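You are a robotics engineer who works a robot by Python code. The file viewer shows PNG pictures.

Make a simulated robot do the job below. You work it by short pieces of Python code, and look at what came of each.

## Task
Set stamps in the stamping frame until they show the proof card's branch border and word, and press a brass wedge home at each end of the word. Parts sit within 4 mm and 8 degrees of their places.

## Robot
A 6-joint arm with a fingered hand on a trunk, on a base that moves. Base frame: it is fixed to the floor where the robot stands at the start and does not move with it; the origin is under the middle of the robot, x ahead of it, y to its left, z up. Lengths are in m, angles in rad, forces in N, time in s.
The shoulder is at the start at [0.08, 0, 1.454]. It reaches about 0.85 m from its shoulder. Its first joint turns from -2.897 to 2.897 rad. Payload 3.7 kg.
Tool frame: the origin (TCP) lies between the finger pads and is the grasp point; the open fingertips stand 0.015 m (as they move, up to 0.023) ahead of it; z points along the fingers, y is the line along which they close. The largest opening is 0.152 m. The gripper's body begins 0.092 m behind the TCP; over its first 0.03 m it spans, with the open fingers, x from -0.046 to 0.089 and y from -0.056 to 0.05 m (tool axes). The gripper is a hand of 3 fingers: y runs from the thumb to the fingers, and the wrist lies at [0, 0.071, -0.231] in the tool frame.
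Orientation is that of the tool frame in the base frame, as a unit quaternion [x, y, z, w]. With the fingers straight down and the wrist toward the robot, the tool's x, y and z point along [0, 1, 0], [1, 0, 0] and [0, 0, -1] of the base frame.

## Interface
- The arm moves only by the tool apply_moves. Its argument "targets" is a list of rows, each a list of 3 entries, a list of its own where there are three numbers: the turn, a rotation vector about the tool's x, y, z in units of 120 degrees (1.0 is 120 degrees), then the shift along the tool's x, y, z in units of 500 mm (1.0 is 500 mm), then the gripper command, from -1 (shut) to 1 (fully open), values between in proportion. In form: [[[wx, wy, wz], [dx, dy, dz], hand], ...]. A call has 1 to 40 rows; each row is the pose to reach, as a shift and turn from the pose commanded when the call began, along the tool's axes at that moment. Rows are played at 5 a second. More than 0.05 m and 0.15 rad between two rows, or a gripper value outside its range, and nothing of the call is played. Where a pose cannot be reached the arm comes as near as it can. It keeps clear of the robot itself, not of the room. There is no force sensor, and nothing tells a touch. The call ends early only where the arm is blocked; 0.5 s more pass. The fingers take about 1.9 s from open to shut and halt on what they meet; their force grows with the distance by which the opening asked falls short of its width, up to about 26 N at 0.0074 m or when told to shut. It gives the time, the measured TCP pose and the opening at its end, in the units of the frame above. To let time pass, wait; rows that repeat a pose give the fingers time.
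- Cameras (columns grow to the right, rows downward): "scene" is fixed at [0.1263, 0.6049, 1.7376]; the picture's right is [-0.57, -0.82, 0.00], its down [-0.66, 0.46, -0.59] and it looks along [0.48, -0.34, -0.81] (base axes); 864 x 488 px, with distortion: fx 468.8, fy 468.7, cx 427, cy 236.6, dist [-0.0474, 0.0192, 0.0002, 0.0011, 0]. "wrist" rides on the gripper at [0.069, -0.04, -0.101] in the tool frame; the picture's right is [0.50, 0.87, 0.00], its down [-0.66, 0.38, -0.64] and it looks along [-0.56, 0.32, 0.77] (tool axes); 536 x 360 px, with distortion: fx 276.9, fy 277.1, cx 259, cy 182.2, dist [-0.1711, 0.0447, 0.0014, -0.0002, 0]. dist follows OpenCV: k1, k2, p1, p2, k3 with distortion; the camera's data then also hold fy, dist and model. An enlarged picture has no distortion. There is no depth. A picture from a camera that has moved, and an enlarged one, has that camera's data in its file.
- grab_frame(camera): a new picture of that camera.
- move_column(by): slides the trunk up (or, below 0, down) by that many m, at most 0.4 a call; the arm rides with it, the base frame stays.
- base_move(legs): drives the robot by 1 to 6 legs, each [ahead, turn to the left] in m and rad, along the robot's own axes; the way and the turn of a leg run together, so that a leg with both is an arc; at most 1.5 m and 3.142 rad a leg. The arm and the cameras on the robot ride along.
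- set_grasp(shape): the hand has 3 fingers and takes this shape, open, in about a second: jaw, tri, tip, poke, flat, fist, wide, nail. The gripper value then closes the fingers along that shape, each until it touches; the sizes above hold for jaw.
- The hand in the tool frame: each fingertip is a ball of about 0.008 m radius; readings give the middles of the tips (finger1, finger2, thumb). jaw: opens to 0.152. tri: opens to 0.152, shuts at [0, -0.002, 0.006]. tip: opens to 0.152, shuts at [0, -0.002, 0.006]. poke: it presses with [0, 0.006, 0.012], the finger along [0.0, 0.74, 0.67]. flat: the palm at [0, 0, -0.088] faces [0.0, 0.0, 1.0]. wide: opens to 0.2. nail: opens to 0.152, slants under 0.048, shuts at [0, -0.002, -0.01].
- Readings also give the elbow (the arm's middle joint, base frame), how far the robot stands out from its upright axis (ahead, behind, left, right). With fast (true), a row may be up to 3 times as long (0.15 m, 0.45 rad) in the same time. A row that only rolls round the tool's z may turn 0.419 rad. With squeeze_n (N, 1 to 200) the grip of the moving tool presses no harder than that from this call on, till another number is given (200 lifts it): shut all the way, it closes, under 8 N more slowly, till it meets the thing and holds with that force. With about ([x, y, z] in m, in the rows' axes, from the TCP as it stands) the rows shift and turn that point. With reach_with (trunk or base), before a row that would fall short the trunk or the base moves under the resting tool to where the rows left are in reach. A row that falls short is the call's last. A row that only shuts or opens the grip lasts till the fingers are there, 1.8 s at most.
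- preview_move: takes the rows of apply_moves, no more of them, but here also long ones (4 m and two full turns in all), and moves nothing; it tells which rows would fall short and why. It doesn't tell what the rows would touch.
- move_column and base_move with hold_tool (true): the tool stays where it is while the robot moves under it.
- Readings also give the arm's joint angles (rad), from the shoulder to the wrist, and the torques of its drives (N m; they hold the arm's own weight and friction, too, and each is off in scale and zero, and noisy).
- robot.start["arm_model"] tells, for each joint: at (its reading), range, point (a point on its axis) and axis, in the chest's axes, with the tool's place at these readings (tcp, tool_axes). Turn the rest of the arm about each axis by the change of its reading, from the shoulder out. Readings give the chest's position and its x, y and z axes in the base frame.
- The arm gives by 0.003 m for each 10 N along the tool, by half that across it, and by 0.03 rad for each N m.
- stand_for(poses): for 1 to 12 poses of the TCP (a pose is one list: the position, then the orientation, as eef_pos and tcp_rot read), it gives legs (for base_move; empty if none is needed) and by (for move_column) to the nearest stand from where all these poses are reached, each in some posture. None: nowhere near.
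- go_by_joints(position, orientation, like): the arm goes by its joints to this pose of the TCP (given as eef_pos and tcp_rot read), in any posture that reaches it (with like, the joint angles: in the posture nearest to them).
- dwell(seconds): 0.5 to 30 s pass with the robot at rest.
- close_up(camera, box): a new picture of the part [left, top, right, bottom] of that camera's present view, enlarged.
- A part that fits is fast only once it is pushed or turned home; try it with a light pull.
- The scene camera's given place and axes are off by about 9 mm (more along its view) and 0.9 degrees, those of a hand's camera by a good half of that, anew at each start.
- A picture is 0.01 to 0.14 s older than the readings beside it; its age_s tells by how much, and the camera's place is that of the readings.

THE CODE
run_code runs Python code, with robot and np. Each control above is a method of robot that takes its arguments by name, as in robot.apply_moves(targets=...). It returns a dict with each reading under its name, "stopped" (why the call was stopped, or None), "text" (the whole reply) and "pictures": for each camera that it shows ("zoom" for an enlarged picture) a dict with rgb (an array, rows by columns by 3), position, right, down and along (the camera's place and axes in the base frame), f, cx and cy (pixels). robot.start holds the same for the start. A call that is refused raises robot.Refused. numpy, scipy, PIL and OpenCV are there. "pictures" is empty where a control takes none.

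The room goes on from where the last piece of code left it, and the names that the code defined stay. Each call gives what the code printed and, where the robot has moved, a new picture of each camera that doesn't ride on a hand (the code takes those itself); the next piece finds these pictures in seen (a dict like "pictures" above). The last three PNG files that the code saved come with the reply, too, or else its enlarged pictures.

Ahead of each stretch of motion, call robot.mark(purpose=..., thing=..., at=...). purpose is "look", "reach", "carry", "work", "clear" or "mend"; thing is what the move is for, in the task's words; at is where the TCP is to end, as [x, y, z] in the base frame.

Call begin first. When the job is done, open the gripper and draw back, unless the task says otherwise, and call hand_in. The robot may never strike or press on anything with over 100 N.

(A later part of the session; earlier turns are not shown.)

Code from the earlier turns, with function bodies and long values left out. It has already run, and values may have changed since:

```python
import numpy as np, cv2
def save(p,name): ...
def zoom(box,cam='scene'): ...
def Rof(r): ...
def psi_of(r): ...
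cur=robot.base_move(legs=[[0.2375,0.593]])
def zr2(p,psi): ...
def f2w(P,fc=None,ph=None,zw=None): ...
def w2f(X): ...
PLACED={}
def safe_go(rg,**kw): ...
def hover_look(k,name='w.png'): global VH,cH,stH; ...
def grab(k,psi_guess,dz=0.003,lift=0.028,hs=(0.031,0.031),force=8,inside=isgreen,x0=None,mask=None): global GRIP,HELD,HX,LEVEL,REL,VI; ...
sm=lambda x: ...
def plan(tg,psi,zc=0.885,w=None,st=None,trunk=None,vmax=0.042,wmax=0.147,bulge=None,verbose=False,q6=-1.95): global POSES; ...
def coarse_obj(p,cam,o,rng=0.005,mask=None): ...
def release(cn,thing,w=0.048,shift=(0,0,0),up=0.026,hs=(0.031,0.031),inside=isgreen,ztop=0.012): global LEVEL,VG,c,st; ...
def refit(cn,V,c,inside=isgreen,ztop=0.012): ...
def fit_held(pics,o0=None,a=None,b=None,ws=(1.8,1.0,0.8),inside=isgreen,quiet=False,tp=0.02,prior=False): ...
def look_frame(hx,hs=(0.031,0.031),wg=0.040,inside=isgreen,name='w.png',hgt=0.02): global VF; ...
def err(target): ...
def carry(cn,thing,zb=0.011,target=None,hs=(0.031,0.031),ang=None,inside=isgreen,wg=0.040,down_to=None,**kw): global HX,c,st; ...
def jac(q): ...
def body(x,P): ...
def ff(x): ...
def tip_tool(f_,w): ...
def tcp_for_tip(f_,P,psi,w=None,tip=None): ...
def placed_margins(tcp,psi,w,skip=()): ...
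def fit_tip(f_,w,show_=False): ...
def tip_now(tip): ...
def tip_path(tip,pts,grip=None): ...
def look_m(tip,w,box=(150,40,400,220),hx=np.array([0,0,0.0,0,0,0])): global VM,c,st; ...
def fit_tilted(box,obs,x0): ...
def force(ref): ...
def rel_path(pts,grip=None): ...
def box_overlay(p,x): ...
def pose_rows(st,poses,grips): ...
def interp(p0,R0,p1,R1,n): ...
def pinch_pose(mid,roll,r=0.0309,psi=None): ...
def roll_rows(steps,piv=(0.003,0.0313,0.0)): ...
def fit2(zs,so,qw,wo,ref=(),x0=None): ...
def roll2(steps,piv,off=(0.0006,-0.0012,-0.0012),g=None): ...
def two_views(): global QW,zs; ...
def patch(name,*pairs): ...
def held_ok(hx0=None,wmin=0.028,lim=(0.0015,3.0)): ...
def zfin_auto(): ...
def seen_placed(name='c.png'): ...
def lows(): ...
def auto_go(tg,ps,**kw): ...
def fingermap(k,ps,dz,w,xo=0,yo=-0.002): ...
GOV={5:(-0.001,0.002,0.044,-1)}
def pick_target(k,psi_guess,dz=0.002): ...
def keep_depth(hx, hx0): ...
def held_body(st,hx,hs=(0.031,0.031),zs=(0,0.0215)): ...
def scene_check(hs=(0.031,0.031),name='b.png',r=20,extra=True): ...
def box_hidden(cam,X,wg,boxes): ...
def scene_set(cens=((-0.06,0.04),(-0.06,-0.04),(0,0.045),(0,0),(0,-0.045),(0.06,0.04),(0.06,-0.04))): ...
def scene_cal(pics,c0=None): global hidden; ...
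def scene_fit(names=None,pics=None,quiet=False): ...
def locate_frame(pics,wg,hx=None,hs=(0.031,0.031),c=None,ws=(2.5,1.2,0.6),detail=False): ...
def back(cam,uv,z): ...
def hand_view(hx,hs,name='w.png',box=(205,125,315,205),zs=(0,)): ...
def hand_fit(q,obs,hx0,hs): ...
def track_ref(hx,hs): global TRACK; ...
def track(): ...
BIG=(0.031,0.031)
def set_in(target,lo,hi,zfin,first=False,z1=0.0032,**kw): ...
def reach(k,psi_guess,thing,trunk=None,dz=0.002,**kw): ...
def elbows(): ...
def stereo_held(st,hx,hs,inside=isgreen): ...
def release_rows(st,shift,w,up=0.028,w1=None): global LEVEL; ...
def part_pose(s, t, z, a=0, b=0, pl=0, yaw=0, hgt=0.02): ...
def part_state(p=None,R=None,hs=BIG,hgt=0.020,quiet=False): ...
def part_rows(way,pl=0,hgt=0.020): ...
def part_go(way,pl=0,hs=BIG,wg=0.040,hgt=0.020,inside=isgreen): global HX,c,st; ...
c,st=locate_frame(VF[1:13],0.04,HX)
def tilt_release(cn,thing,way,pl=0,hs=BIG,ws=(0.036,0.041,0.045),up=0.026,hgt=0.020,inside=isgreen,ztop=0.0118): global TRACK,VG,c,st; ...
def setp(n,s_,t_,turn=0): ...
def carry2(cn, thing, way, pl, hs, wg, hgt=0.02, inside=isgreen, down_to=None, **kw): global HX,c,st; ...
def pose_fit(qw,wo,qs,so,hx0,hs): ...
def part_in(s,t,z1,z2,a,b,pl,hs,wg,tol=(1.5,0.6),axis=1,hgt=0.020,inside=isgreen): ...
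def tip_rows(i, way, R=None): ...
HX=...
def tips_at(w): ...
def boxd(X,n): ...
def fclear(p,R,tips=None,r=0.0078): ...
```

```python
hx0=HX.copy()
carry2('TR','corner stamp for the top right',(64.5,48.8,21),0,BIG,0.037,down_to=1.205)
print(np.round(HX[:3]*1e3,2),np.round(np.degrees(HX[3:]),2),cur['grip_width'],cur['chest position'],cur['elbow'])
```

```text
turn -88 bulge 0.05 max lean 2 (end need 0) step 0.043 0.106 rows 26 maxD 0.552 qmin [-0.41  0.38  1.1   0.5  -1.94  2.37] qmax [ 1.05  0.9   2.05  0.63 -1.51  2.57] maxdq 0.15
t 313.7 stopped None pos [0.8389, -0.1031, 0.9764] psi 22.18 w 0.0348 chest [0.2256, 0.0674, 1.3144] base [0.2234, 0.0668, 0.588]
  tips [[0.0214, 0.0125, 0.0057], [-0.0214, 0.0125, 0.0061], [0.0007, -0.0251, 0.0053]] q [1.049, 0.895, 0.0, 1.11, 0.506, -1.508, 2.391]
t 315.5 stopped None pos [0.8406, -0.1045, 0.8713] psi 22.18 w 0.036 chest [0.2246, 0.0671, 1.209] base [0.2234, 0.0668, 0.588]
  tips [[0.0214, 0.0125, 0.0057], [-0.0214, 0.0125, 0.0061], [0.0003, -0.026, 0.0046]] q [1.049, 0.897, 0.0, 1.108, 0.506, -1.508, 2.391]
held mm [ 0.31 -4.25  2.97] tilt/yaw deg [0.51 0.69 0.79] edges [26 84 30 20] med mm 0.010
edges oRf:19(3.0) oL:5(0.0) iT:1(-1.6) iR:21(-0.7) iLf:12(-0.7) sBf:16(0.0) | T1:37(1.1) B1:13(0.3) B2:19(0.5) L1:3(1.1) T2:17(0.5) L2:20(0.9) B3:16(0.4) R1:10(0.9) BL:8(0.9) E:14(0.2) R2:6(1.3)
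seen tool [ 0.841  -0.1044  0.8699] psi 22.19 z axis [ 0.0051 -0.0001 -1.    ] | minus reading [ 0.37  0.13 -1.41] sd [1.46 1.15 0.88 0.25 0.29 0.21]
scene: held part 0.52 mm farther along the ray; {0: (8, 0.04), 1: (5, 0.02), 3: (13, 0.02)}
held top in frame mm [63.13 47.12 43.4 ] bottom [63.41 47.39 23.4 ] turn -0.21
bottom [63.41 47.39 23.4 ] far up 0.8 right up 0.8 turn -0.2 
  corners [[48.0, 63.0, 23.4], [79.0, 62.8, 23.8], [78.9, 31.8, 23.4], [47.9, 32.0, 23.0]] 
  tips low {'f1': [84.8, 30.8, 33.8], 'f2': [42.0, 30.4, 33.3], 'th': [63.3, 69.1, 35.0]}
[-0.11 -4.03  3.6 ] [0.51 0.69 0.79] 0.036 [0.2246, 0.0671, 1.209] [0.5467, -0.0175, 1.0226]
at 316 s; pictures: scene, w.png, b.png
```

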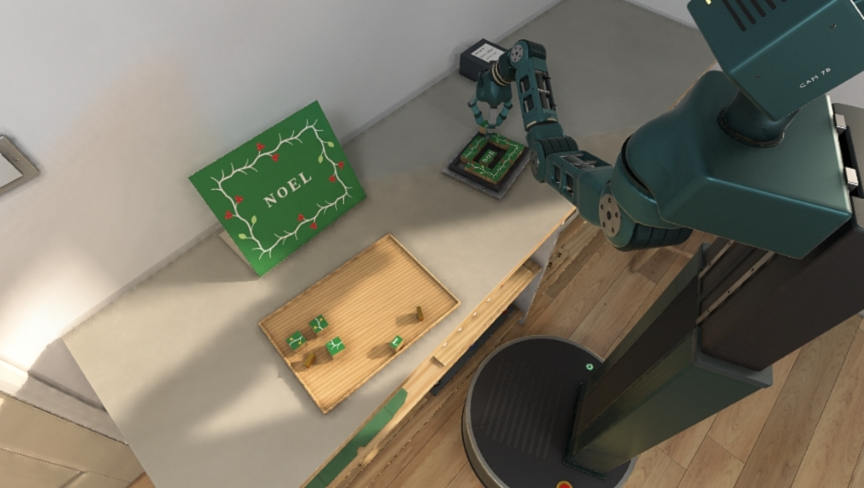

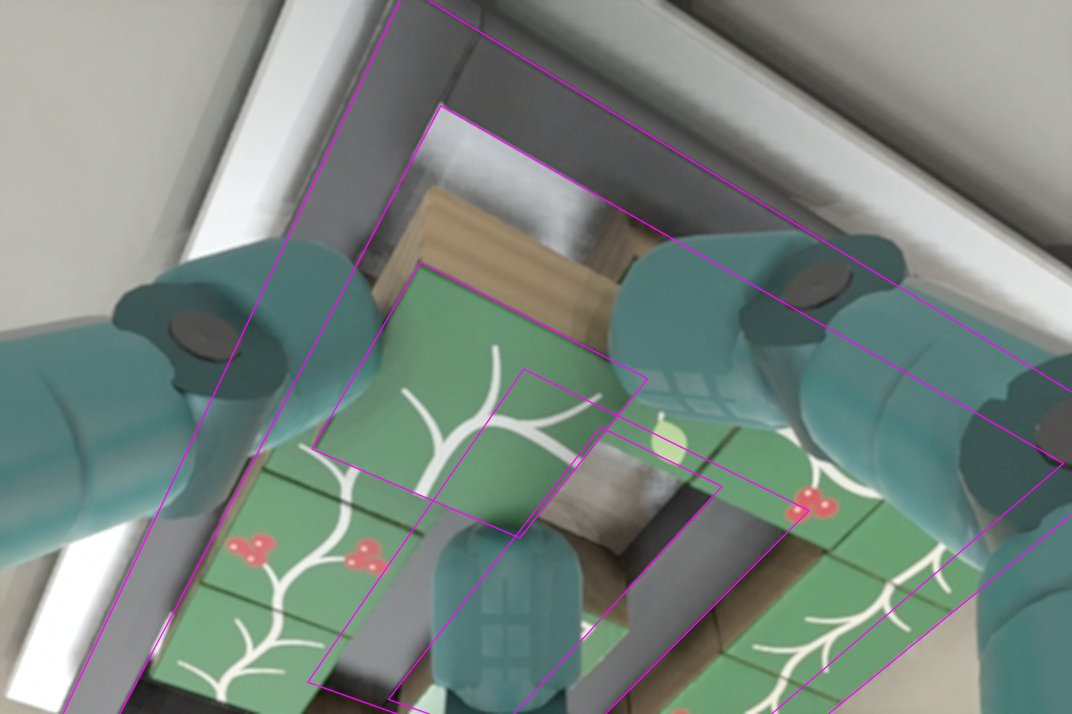

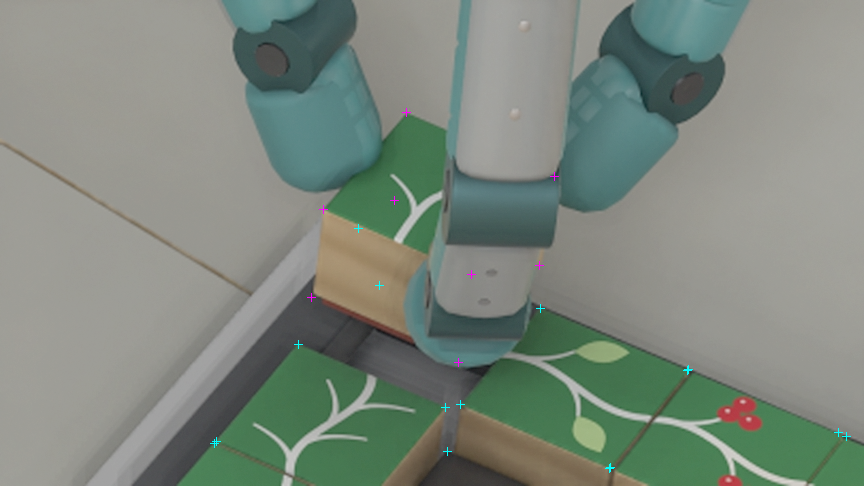

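```python
held_ok(hx0)
part_go([(63.8,47.9,15,-0.5,-2.5),(63.6,47.8,10,-1,-5),(63.3,47.6,5.5,-1.5,-6.5)],pl=0,hs=BIG,wg=0.037)
print(fclear(np.array(st['eef_pos']),Rof(st)))
```

```text
rows 3 maxD 0.586 qmin [ 1.06  0.95  0.77  0.54 -1.48  2.33] qmax [ 1.07  1.02  0.96  0.57 -1.43  2.36] maxdq 0.11
t 316.6 stopped None pos [0.8423, -0.1075, 0.8519] psi 22.28 w 0.0359 chest [0.2249, 0.0671, 1.209] base [0.2234, 0.0668, 0.588]
  tips [[0.0209, 0.0124, 0.0068], [-0.0214, 0.0125, 0.0061], [0.0003, -0.026, 0.0046]] q [1.073, 1.016, 0.0, 0.784, 0.569, -1.436, 2.34]
held mm [ 0.34 -4.22  3.18] tilt/yaw deg [ 0.17 -0.79  0.72] edges [28 86 18 30] med mm 0.010
edges oRf:5(1.5) oL:2(-0.1) iLf:12(-0.8) sBf:13(-0.1) | T1:34(0.4) B1:15(0.5) B2:20(0.6) L1:3(0.4) T2:25(0.3) L2:20(0.4) B3:11(0.3) R1:16(0.2) BL:10(1.2) E:14(0.3) R2:14(1.9)
seen tool [ 0.8426 -0.1062  0.8504] psi 22.31 z axis [-0.0829  0.103  -0.9912] | minus reading [ 0.31  1.3  -1.52] sd [1.31 1.19 0.87 0.25 0.24 0.23]
scene: held part 0.23 mm farther along the ray; {0: (4, 0.02), 1: (6, -0.02), 3: (12, -0.02)}
held top in frame mm [64.93 47.75 23.49] bottom [62.13 47.02  3.7 ] turn -0.05
force about [-1.  1.  1.]
bottom [62.13 47.02  3.7 ] far up -2.1 right up -8.0 turn -0.2 
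  corners [[46.8, 62.6, 5.3], [77.5, 62.4, 1.0], [77.5, 31.4, 2.1], [46.8, 31.6, 6.4]] 
  tips low {'f1': [85.6, 31.4, 11.0], 'f2': [43.7, 31.0, 17.1], 'th': [65.0, 69.7, 14.4]}
{'f1': ('R2', np.float64(1.6)), 'f2': ('T3', np.float64(5.1)), 'th': ('T3', np.float64(14.7))}
at 317 s; pictures: scene, w.png, b.png
```

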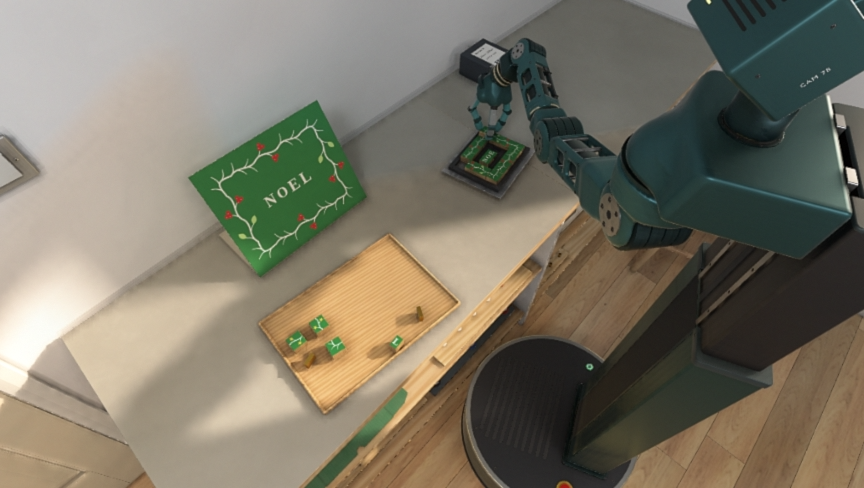

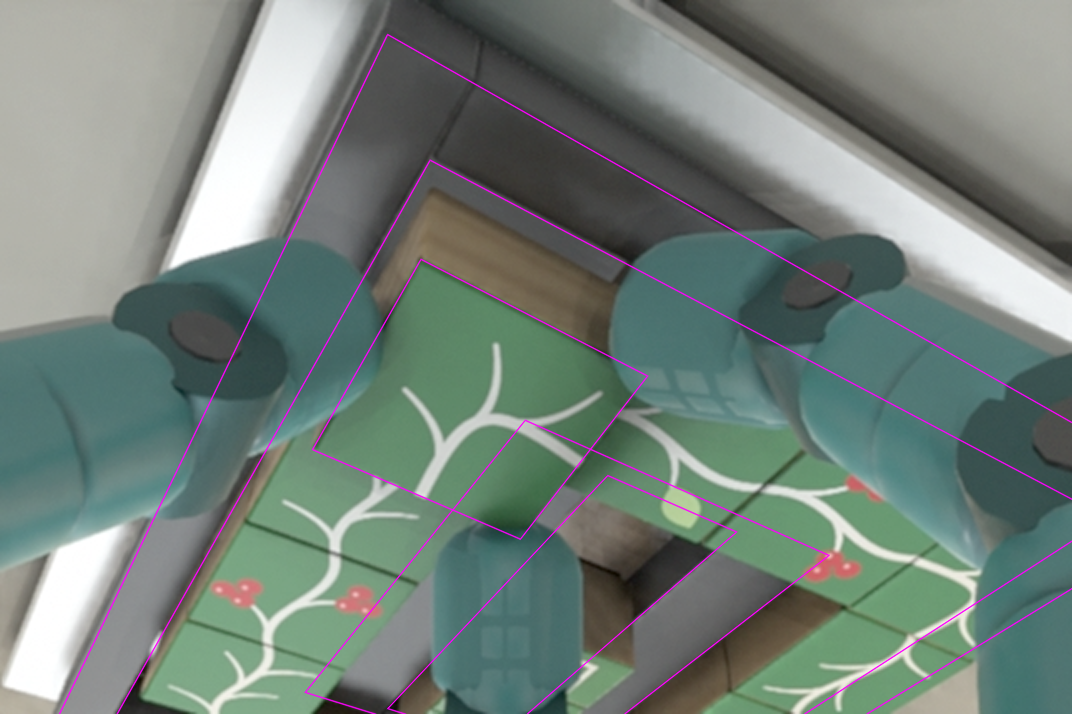

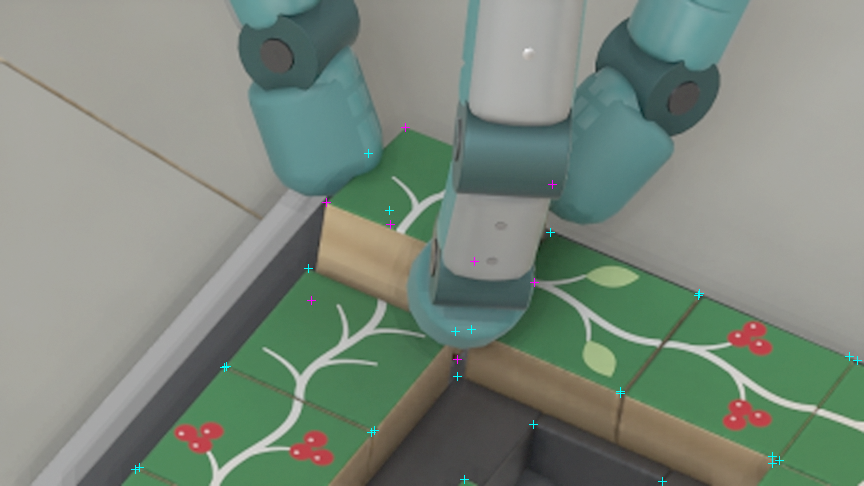

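```python
hx0=HX.copy()
for w_ in [(62.9,47.4,1.5,-2,-8),(63.6,47.8,-0.4,-2,-8)]:
    p,R=part_pose(*w_);print(fclear(p,R))
part_go([(62.9,47.4,1.5,-2,-8),(63.6,47.8,-0.4,-2,-8)],pl=0,hs=BIG,wg=0.037)
print(fclear(np.array(st['eef_pos']),Rof(st)))
```

```text
{'f1': ('R2', np.float64(0.9)), 'f2': ('T3', np.float64(2.8)), 'th': ('T3', np.float64(14.6))}
{'f1': ('R2', np.float64(0.8)), 'f2': ('T3', np.float64(0.9)), 'th': ('T3', np.float64(14.7))}
rows 2 maxD 0.588 qmin [ 1.07  1.02  0.75  0.57 -1.42  2.32] qmax [ 1.07  1.02  0.76  0.57 -1.41  2.33] maxdq 0.02
t 317.5 stopped None pos [0.8435, -0.1066, 0.8471] psi 22.28 w 0.0364 chest [0.2248, 0.0671, 1.209] base [0.2234, 0.0668, 0.588]
  tips [[0.0211, 0.0122, 0.0061], [-0.0214, 0.0125, 0.0061], [0.0003, -0.026, 0.0046]] q [1.073, 1.021, 0.0, 0.752, 0.571, -1.417, 2.328]
held mm [ 0.23 -4.19  3.19] tilt/yaw deg [ 0.11 -0.55  0.8 ] edges [27 85  9 37] med mm 0.010
edges oRf:2(2.1) oL:2(0.1) iLf:13(-0.6) sBf:10(-0.2) | T1:32(0.5) B1:15(0.5) B2:20(0.8) L1:3(0.5) T2:29(0.4) T3:2(0.8) L2:20(0.5) B3:10(0.4) R1:12(0.6) BL:8(1.1) E:12(0.1) R2:21(1.4)
seen tool [ 0.8435 -0.1069  0.846 ] psi 22.36 z axis [-0.0831  0.102  -0.9913] | minus reading [ 0.04 -0.3  -1.05] sd [1.26 1.22 0.9  0.26 0.23 0.24]
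scene: held part -0.16 mm farther along the ray; {0: (4, 0.05), 1: (6, -0.05), 3: (12, -0.02)}
held top in frame mm [65.96 48.4  19.33] bottom [63.26 47.64 -0.47] turn -0.07
force about [0. 0. 1.]
bottom [63.26 47.64 -0.47] far up -2.2 right up -7.8 turn -0.2 
  corners [[47.9, 63.2, 1.0], [78.6, 63.0, -3.2], [78.6, 32.1, -2.0], [47.9, 32.2, 2.2]] 
  tips low {'f1': [86.9, 32.3, 7.4], 'f2': [44.7, 31.6, 12.8], 'th': [66.0, 70.3, 10.0]}
{'f1': ('R2', np.float64(0.7)), 'f2': ('T3', np.float64(0.7)), 'th': ('T3', np.float64(14.2))}
at 318 s; pictures: scene, w.png, b.png
```

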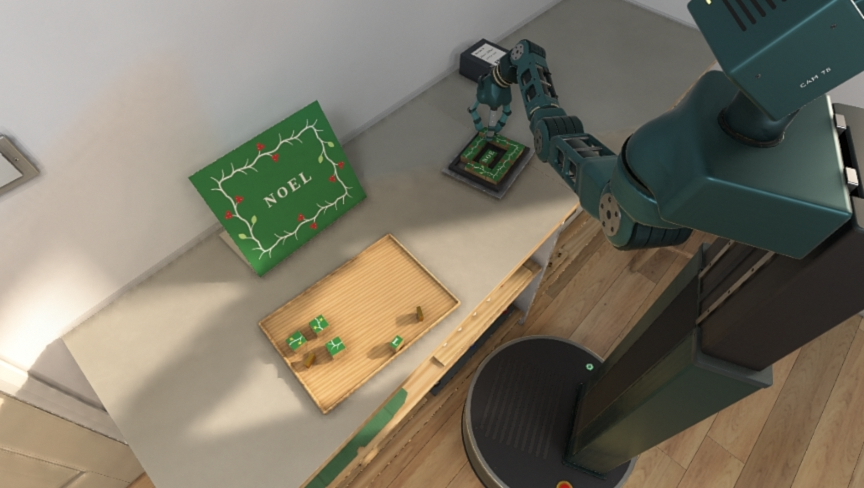

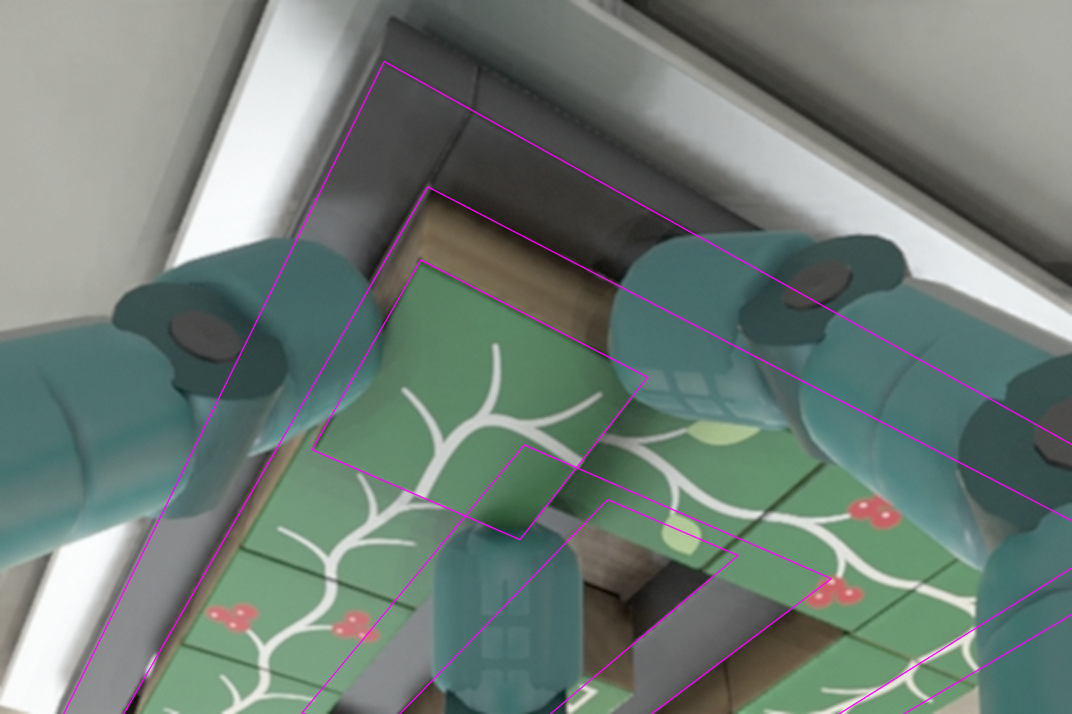

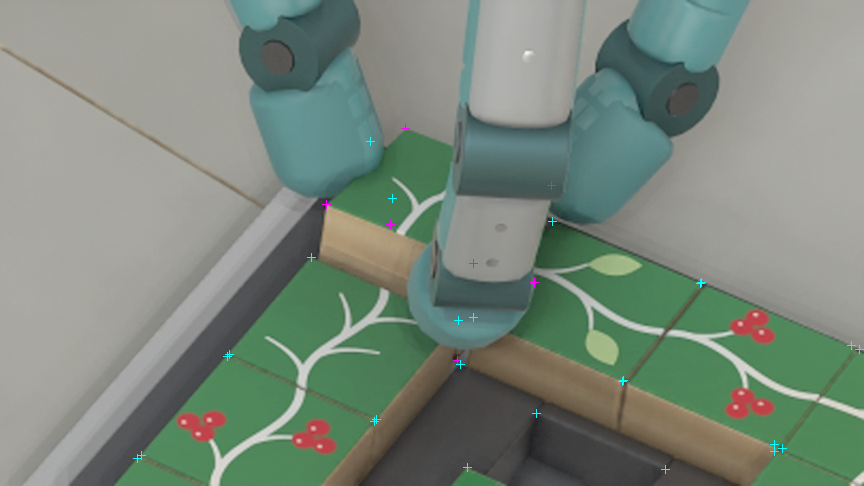

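```python
held_ok(hx0)
MOVING=set()
tilt_release('TR','corner stamp for the top right',[(63.7,47.9,-0.5,-2.2,-7.8)],pl=0,hs=BIG,ws=(0.039,0.043,0.047))
_=scene_fit()
```

```text
t 319.8 stopped None pos [0.8438, -0.1078, 0.8783] psi 21.92 w 0.0478 chest [0.2247, 0.0671, 1.2091] base [0.2234, 0.0668, 0.588]
  tips [[0.0276, 0.0165, 0.006], [-0.0269, 0.0163, 0.0066], [-0.0005, -0.0312, 0.0063]] q [1.052, 0.918, 0.0, 1.084, 0.508, -1.504, 2.389]
edges oRf:21(0.8) oL:5(0.0) iLf:11(-0.6) sBf:17(-0.1) | T1:40(1.0) B1:13(0.3) B2:20(0.9) L1:3(1.3) T2:22(0.5) T3:24(0.6) L2:19(0.8) B3:24(0.2) BR:2(3.0) R1:10(0.2) BL:11(1.3) E:14(0.4) R2:16(2.0)
seen tool [ 0.8438 -0.1072  0.875 ] psi 21.79 z axis [ 0.0083  0.0043 -1.    ] | minus reading [ 0.04  0.58 -3.25] sd [1.32 1.07 0.83 0.23 0.27 0.19]
fit 0.8450 -0.1040 z 0.8355 ang 23.90 edges [55 86 33 67] med mm 0.025
TR placed at mm [64.18 46.86] turn 2.2 free fit [64.46 46.97 12.58]
T1 [-33.03  48.01] turn 0.5 [51  0 42 39] 
B1 [-31.36 -48.03] turn -0.1 [ 0 38  6 56] (kept old)
B2 not seen
L1 [-63.78 -13.88] turn 0.4 [ 4 58 44 41] 
T2 not seen
T3 [30.24 47.88] turn 0.1 [31 30 49  2] 
L2 [-64.07  17.78] turn 0.7 [49 62  2 39] 
B3 not seen
N [-29.11   0.15] turn -0.7 [58  0 84 75] 
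BR [ 64.37 -48.58] turn 0.1 [21 26  3  3] 
R1 [ 63.96 -16.62] turn 0.4 [ 4 27  1 52] (kept old)
BL [-63.32 -46.84] turn -2.6 [43 14 22 27] 
O not seen
E [ 4.75 -0.19] turn -0.5 [81 59  0 84] 
R2 [63.78 14.56] turn 0.2 [17 39  3 54] 
TR [63.46 46.74] turn 2.3 [17  2  3 32]
at 320 s; pictures: scene, rel.png, b.png
```

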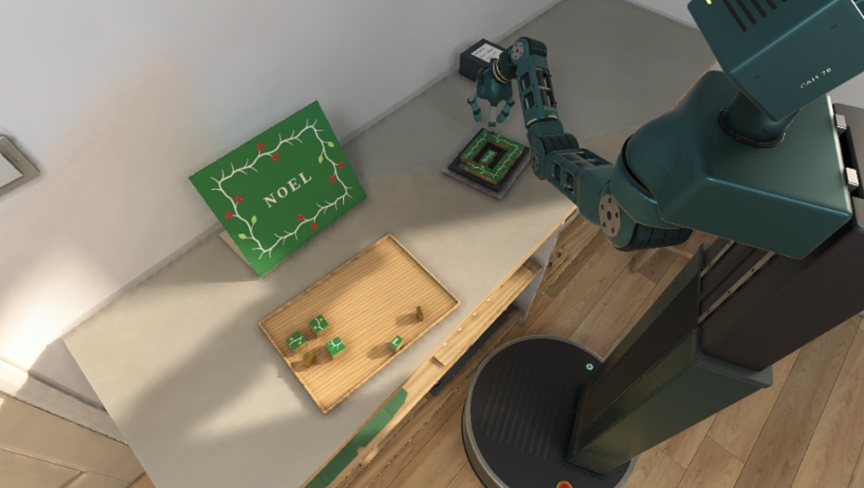

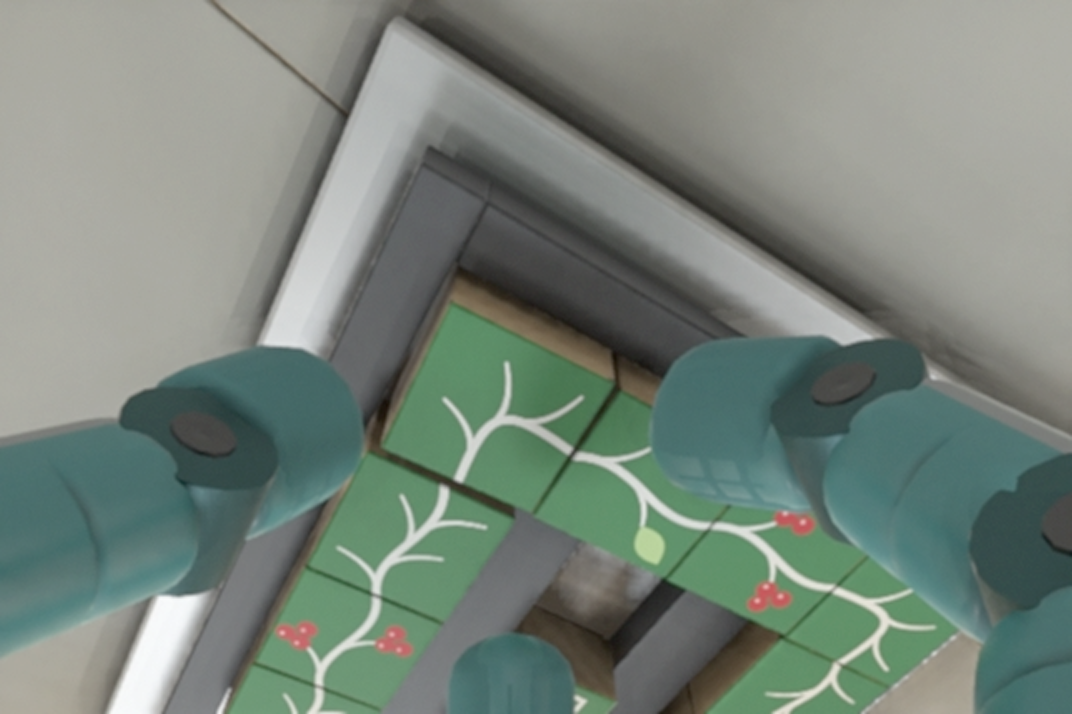

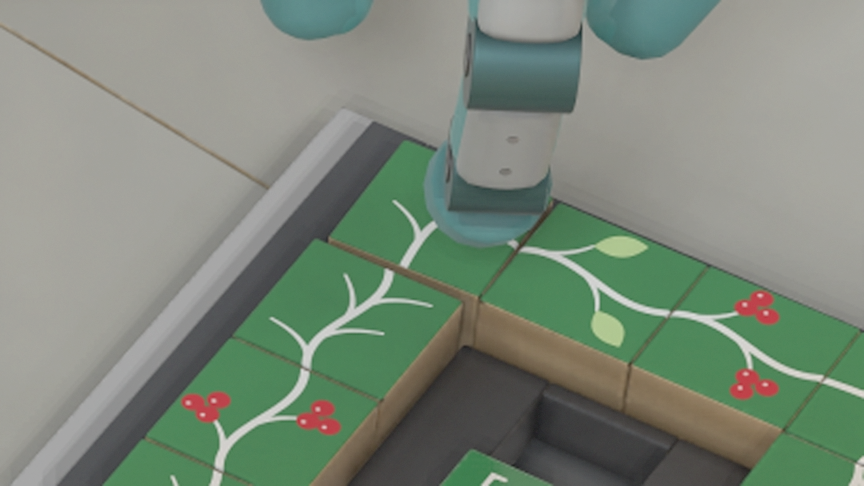

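```python
setp('TR',63.8,46.8,2.2);setp('R2',63.8,14.7,0.2);setp('R1',64.0,-16.8,0.3);setp('B1',-31.0,-47.9,0)
for yo in [-0.001,0,0.001,0.0025]:
    for w in [0.043,0.045,0.047]:
        print(yo,w,fingermap(13,90.06,0.003,w,0,yo))
GOV[13]=(0,0.001,0.045,0)
g,ps,wo=pick_target(13,90,0.003)
rg=plan(g+[0,0,0.024],ps,zc=0.882,w=wo);print(len(rg[0]));lows()
print(zr2(f2w(np.array([-0.064,0.048,0.025])),21.6))
```

```text
-0.001 0.043 {'f1-13': -0.7, 'f2-13': -0.7, 'th-20': 3.2}
-0.001 0.045 {'f1-13': 0.2, 'f2-13': 0.2, 'th-20': 2.4}
-0.001 0.047 {'f1-13': 1.2, 'f2-13': 1.2, 'th-20': 1.8}
0 0.043 {'f1-13': -0.7, 'f2-13': -0.7, 'th-20': 2.4}
0 0.045 {'f1-13': 0.2, 'f2-13': 0.2, 'th-20': 1.8}
0 0.047 {'f1-13': 1.1, 'f2-13': 1.1, 'th-20': 1.1}
0.001 0.043 {'f1-13': -0.7, 'f2-13': -0.7, 'th-20': 1.8}
0.001 0.045 {'f1-13': 0.2, 'f2-13': 0.2, 'th-20': 1.1}
0.001 0.047 {'f1-13': 1.1, 'f2-13': 1.1, 'th-20': 0.5}
0.0025 0.043 {'f1-13': -0.7, 'f2-13': -0.7, 'th-20': 0.8}
0.0025 0.045 {'f1-13': 0.2, 'f2-13': 0.2, 'th-20': 0.3}
0.0025 0.047 {'f1-13': 1.1, 'f2-13': 1.1, 'th-20': -0.2}
grasp 13 (0, 0.001, 0.045, 0) {'f1-13': 0.2, 'f2-13': 0.2, 'th-20': 1.1}
turn 68 bulge 0.00 max lean 2 (end need 0) step 0.044 0.073 rows 20 maxD 0.552 qmin [-0.38  0.43  1.1   0.38 -1.94  2.39] qmax [ 1.05  0.92  2.13  0.56 -1.52  2.74] maxdq 0.18
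20
lowest point over tops mm [20, 23, 23, 23, 23, 23, 23, 23, 23, 23, 23, 23, 23, 23, 23, 23, 22, 11, 2, 0]
left to go mm [715, 681, 637, 593, 549, 505, 462, 418, 374, 330, 286, 242, 198, 154, 110, 66, 22, 0, 0, 0]
((np.float64(1.1), np.float64(1.44)), 1)
at 320 s; pictures: none, as the robot has not moved
```

```python
GOV[13]=(0,0.0,0.0465,0);TRACK=None
reach(13,90,'corner stamp for the top left',dz=0.003)
print(cur['eef_pos'],psi_of(cur),cur['grip_width'],cur['elbow'])
```

```text
grasp 13 (0, 0.0, 0.0465, 0) {'f1-13': 0.8, 'f2-13': 0.8, 'th-20': 1.3}
turn 68 bulge 0.00 max lean 2 (end need 0) step 0.042 0.070 rows 21 maxD 0.553 qmin [-0.38  0.42  1.1   0.38 -1.94  2.39] qmax [ 1.05  0.92  2.13  0.56 -1.51  2.74] maxdq 0.18
t 324.4 stopped None pos [0.5407, 0.5423, 0.8552] psi 89.66 w 0.0478 chest [0.2247, 0.0674, 1.209] base [0.2234, 0.0668, 0.588]
  tips [[0.0276, 0.0165, 0.006], [-0.0269, 0.0163, 0.0066], [-0.0005, -0.0312, 0.0063]] q [-0.38, 0.579, 0.0, 1.695, 0.375, -1.667, 2.697]
seen tool [0.5402 0.5425 0.8546] psi 89.79 z axis [-0.003  -0.0005 -1.    ] | minus reading [-0.5229  0.1975 -0.6489] | stamps {8: 56, 13: 114, 19: 140, 9: 13} med 0.11
fit 0.5397 0.5420 z 0.8319 ang -0.18 edges [20 26 39 29] med mm 0.041
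  moved by mm 0.02 0.07 deg -0.2
[0.5407, 0.5423, 0.8552] 89.65622669800811 0.0478 [0.4139, 0.2895, 0.9424]
at 324 s; pictures: scene, w.png
```

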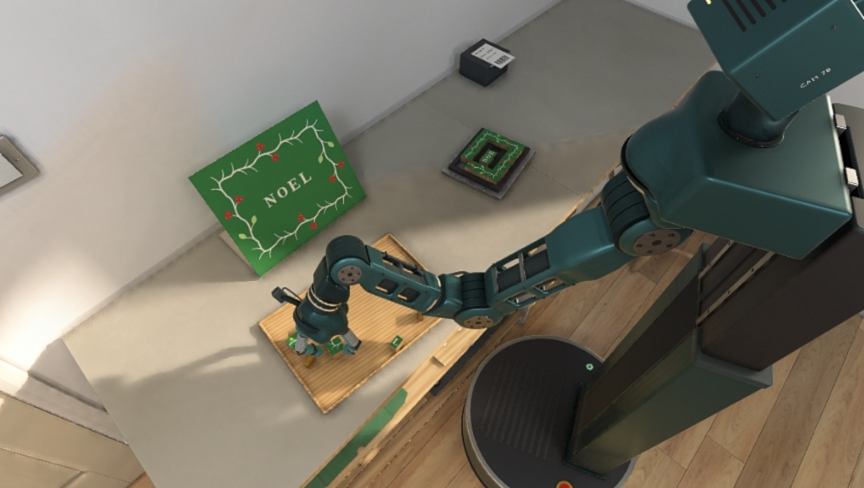

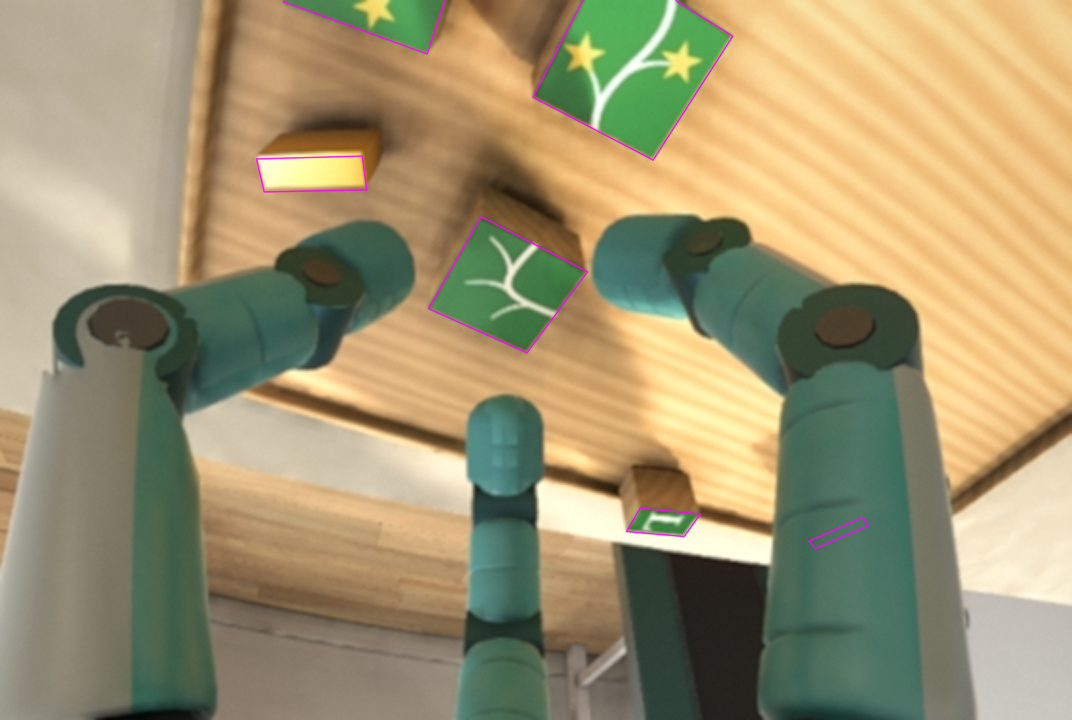

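```python
pW20=zoom([120,55,200,108],'wrist');stW20=dict(stH);save(pW20,'a.png')
TRACK=None
grab(13,90,dz=0.003)
print(np.round(HX[:3]*1e3,2),np.round(np.degrees(HX[3:]),2),cur['grip_width'])
held_ok()
```

```text
grasp 13 (0, 0.0, 0.0465, 0) {'f1-13': 0.8, 'f2-13': 0.8, 'th-20': 1.1}
down mm [ -0.52  -0.52 -19.63] deg 0.03
t 327.8 stopped None pos [0.541, 0.5424, 0.8624] psi 89.66 w 0.0311 chest [0.2246, 0.0674, 1.209] base [0.2234, 0.0668, 0.588]
  tips [[0.0204, 0.012, 0.0057], [-0.022, 0.0133, 0.0063], [-0.0002, -0.0195, 0.0048]] q [-0.38, 0.593, 0.0, 1.703, 0.375, -1.684, 2.704]
held mm [-0.14  1.08  1.8 ] tilt/yaw deg [ 1.84  0.1  -1.36] edges [42 68 41 30] med mm 0.013
design heading minus hand heading 1.4
[-0.14  1.08  1.8 ] [ 1.84  0.1  -1.36] 0.0311
at 328 s; pictures: scene, a.png, w.png
```

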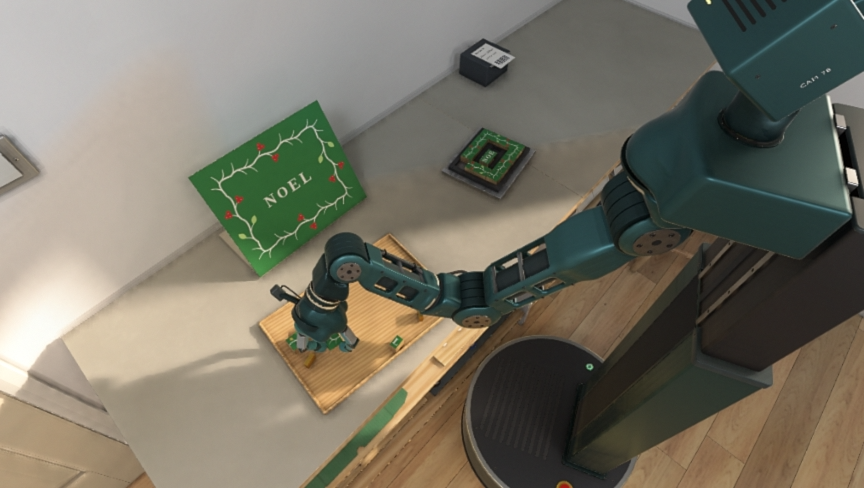

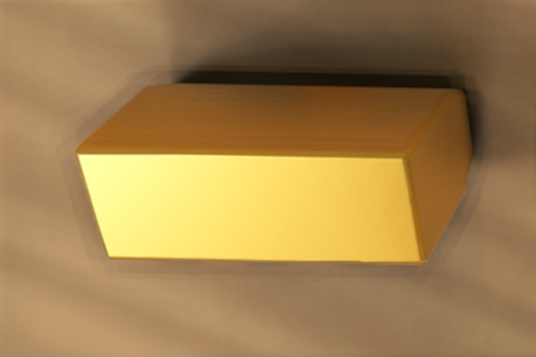

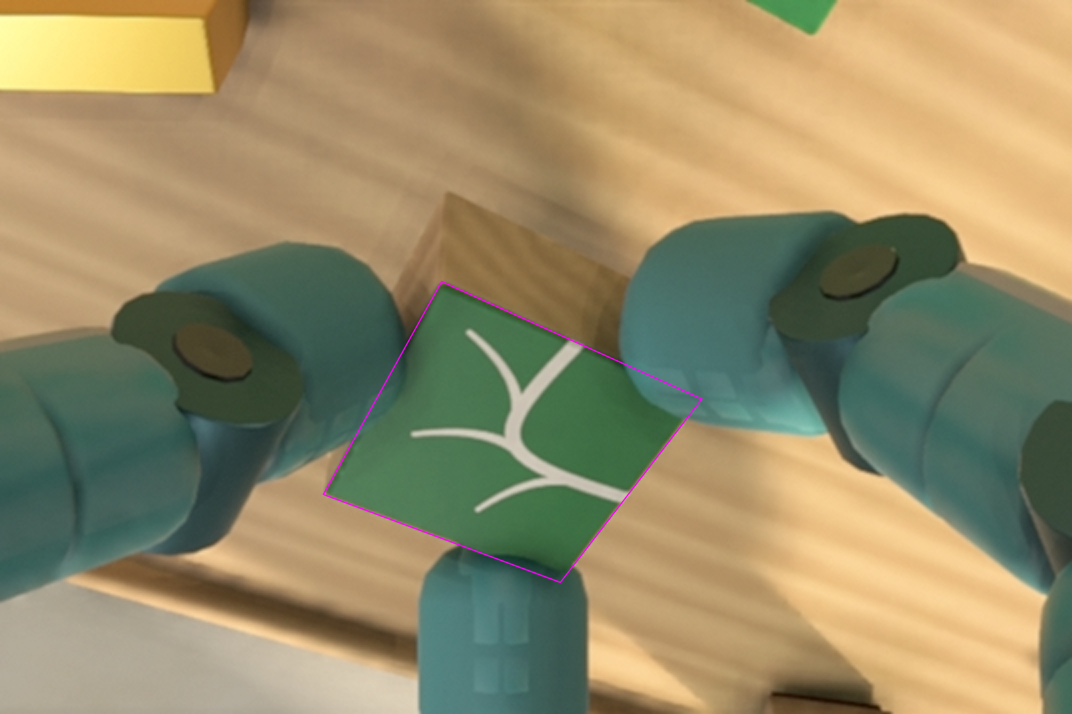

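```python
hx0=HX.copy()
carry2('TL','corner stamp for the top left',(-66.0,50.9,20),0,BIG,0.032)
print(np.round(HX[:3]*1e3,2),np.round(np.degrees(HX[3:]),2),cur['grip_width'],cur['chest position'],cur['elbow'])
```

```text
turn -69 bulge 0.00 max lean 0 (end need 0) step 0.043 0.089 rows 18 maxD 0.471 qmin [-0.38  0.47  1.61  0.38 -1.94  2.68] qmax [ 0.84  0.66  2.1   0.44 -1.65  2.8 ] maxdq 0.11
t 331.9 stopped None pos [0.8024, 0.02, 0.8658] psi 20.46 w 0.0298 chest [0.2248, 0.067, 1.209] base [0.2234, 0.0668, 0.588]
  tips [[0.0204, 0.012, 0.0057], [-0.022, 0.0133, 0.0063], [0.0, -0.0207, 0.0053]] q [0.84, 0.651, 0.0, 1.602, 0.38, -1.646, 2.679]
held mm [0.13 0.81 1.8 ] tilt/yaw deg [ 1.87  0.16 -1.19] edges [38 68 21 32] med mm 0.011
edges oTf:6(-0.6) oL:18(0.1) iT:4(-1.2) sT:12(-1.4) sBf:7(-0.8) | T1:40(0.7) B2:20(1.2) L1:2(0.5) T2:27(0.4) T3:17(0.3) L2:4(0.5) B3:21(0.7) N:12(0.7) R1:8(1.8) O:54(0.5) E:59(0.7)
seen tool [0.8032 0.0196 0.8646] psi 20.82 z axis [ 0.0035  0.0022 -1.    ] | minus reading [ 0.76 -0.36 -1.16] sd [1.19 0.99 0.87 0.15 0.21 0.11]
scene: held part 0.25 mm farther along the ray; {0: (2, -0.25), 2: (11, 0.18), 3: (8, -0.19)}
held top in frame mm [-66.08  52.65  39.55] bottom [-66.03  53.38  19.56] turn 0.40
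bottom [-66.03  53.38  19.56] far up 2.1 right up 0.1 turn 0.4 
  corners [[-81.6, 68.8, 20.1], [-50.6, 69.0, 20.2], [-50.4, 38.0, 19.0], [-81.4, 37.8, 19.0]] 
  tips low {'f1': [-45.7, 41.3, 28.5], 'f2': [-88.1, 40.6, 27.9], 'th': [-65.7, 74.3, 29.0]}
[-0.12  0.96  2.18] [ 1.87  0.16 -1.19] 0.0298 [0.2248, 0.067, 1.209] [0.5165, 0.0499, 0.9584]
at 332 s; pictures: scene, w.png, b.png
```

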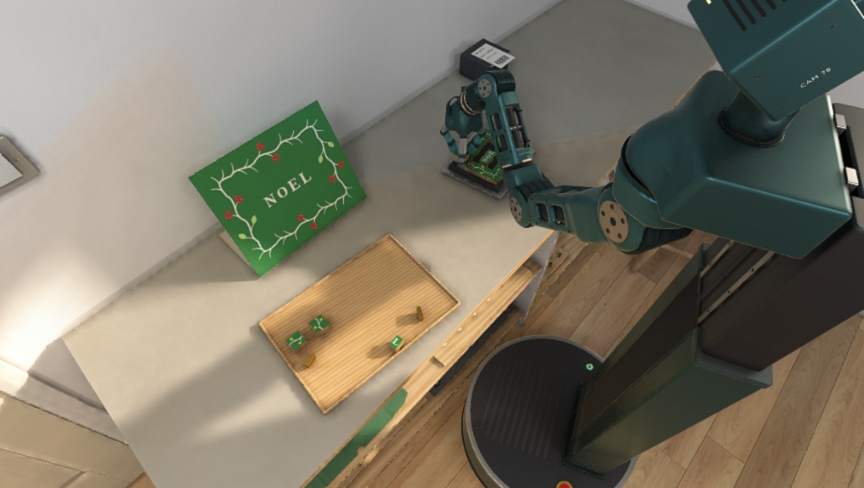

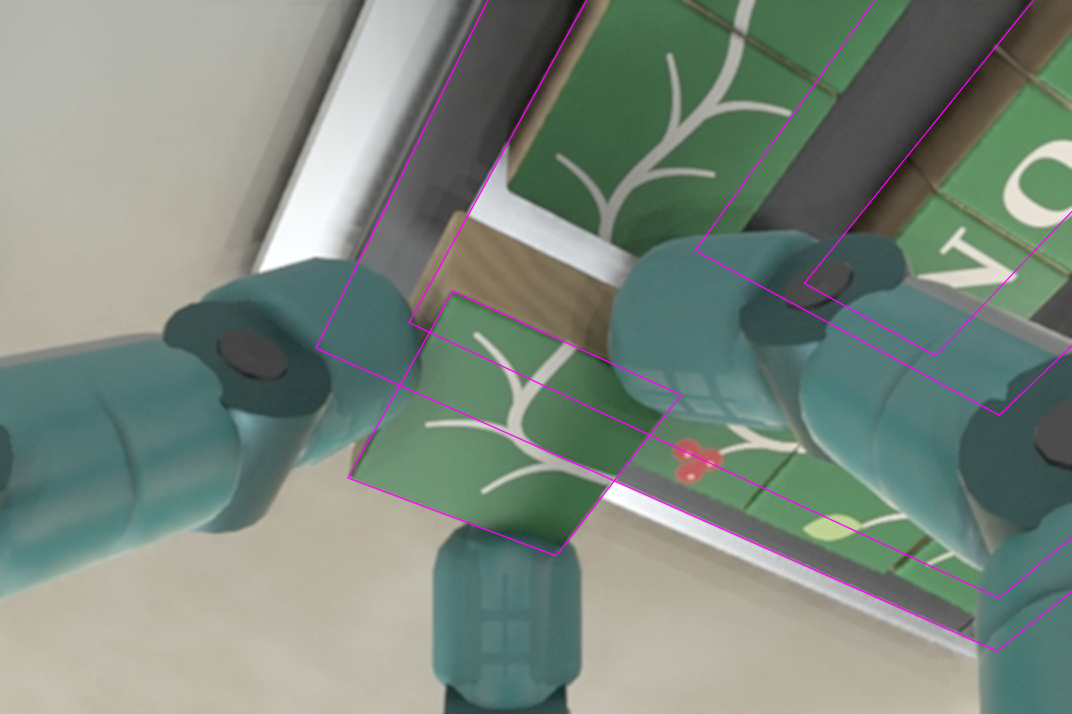

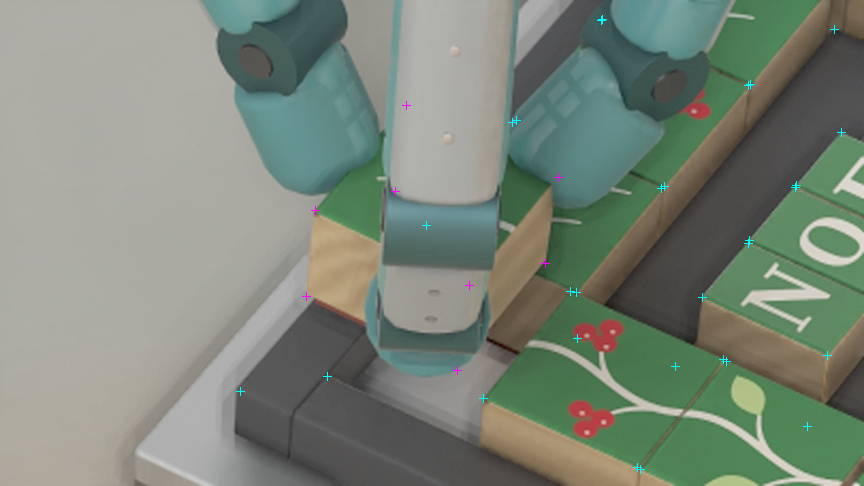

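```python
held_ok(hx0);hx0=HX.copy()
MOVING={'L2','L1','BL','T1','T2'}
for w_ in [(-66,50.5,4.9,0,0),(-62.6,46.6,4.9,0,0),(-63.5,47.4,6,-1.5,7),(-63.6,47.6,0.3,-1.5,8)]:
    p,R=part_pose(*w_);print(w_,fclear(p,R),fclear(p,R,tips_at(0.041)))
robot.mark(purpose='carry',thing='corner stamp for the top left',at=list(map(float,part_pose(-63.6,47.6,0.3,-1.5,8)[0])))
part_go([(-66,52,13.5,0,0),(-66,51.2,7.5,0,0),(-66,50.3,4.9,0,0),(-65.8,48,4.9,0,0),(-65.5,46.1,4.9,0,0),(-63.9,46.2,4.9,0,0),(-62.6,46.6,4.9,0,0),(-62.8,47.0,5.6,-0.7,3.5),(-63.3,47.4,6.2,-1.5,7.5)],pl=0,hs=BIG,wg=0.032)
_=scene_fit()
```

```text
(-66, 50.5, 4.9, 0, 0) {'f1': ('T1', np.float64(2.1)), 'f2': ('L2', np.float64(5.9)), 'th': ('T1', np.float64(13.2))} {'f1': ('T1', np.float64(1.8)), 'f2': ('L2', np.float64(8.2)), 'th': ('T1', np.float64(17.1))}
(-62.6, 46.6, 4.9, 0, 0) {'f1': ('T1', np.float64(2.1)), 'f2': ('L2', np.float64(3.0)), 'th': ('T1', np.float64(9.2))} {'f1': ('T1', np.float64(1.8)), 'f2': ('L2', np.float64(5.0)), 'th': ('T1', np.float64(12.4))}
(-63.5, 47.4, 6, -1.5, 7) {'f1': ('T1', np.float64(5.8)), 'f2': ('L2', np.float64(3.7)), 'th': ('T1', np.float64(12.0))} {'f1': ('T1', np.float64(6.2)), 'f2': ('L2', np.float64(6.0)), 'th': ('T1', np.float64(15.1))}
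(-63.6, 47.6, 0.3, -1.5, 8) {'f1': ('T1', np.float64(0.4)), 'f2': ('L2', np.float64(1.0)), 'th': ('T1', np.float64(10.4))} {'f1': ('T1', np.float64(0.9)), 'f2': ('L2', np.float64(4.0)), 'th': ('T1', np.float64(13.9))}
rows 9 maxD 0.482 qmin [ 0.77  0.61  1.56  0.23 -1.64  2.63] qmax [ 0.84  0.66  1.63  0.37 -1.62  2.67] maxdq 0.08
t 334.3 stopped None pos [0.7976, 0.0191, 0.853] psi 19.93 w 0.0305 chest [0.2249, 0.0669, 1.209] base [0.2234, 0.0668, 0.588]
  tips [[0.0204, 0.012, 0.0057], [-0.022, 0.0133, 0.0063], [0.0004, -0.0204, 0.0048]] q [0.77, 0.609, 0.0, 1.639, 0.216, -1.628, 2.639]
held mm [0.26 0.8  1.29] tilt/yaw deg [ 1.63  0.21 -1.11] edges [39 67 11 31] med mm 0.010
edges oTf:2(-0.5) oL:33(-0.1) sT:10(-1.5) sBf:9(-1.3) | T1:28(0.6) B1:2(0.4) B2:23(1.7) L1:16(0.3) T2:22(0.3) T3:5(0.1) L2:6(2.5) B3:20(0.3) N:4(1.1) BR:1(2.2) R1:7(2.0) O:52(0.3) E:71(0.4)
seen tool [0.7978 0.0187 0.8519] psi 20.05 z axis [-0.0065 -0.1433 -0.9897] | minus reading [ 0.2  -0.42 -1.15] sd [1.48 1.17 1.   0.16 0.27 0.13]
scene: held part -0.30 mm farther along the ray; {0: (2, -0.19), 2: (16, 0.12), 3: (3, -0.23)}
held top in frame mm [-66.89  47.17  27.2 ] bottom [-64.19  46.56   7.39] turn -0.24
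force about [-1. -1.  1.]
bottom [-64.19  46.56   7.39] far up -1.8 right up 7.8 turn -0.1 
  corners [[-79.5, 62.1, 4.8], [-48.8, 62.0, 9.0], [-48.9, 31.1, 9.9], [-79.6, 31.1, 5.8]] 
  tips low {'f1': [-46.4, 35.6, 19.2], 'f2': [-88.4, 35.1, 13.0], 'th': [-65.4, 68.3, 15.6]}
T1 not seen
B1 not seen
B2 not seen
L1 [-63.91 -15.24] turn -0.2 [ 4 45  7 42] 
T2 [-0.51 48.04] turn -0.4 [40  1 13  0] (kept old)
T3 [30.93 47.93] turn -0.7 [15 10 13  0] 
L2 not seen
B3 not seen
N [-29.17   0.42] turn -0.6 [57  0  2 74] 
BR [ 64.38 -48.58] turn 0.0 [11 22  4  3] 
R1 not seen
BL not seen
O [-11.99   0.06] turn -2.6 [ 4 40  0 36] (kept old)
E not seen
R2 not seen
TR [63.6  46.71] turn 2.6 [4 0 0 6] (kept old)
at 334 s; pictures: scene, w.png, b.png
```

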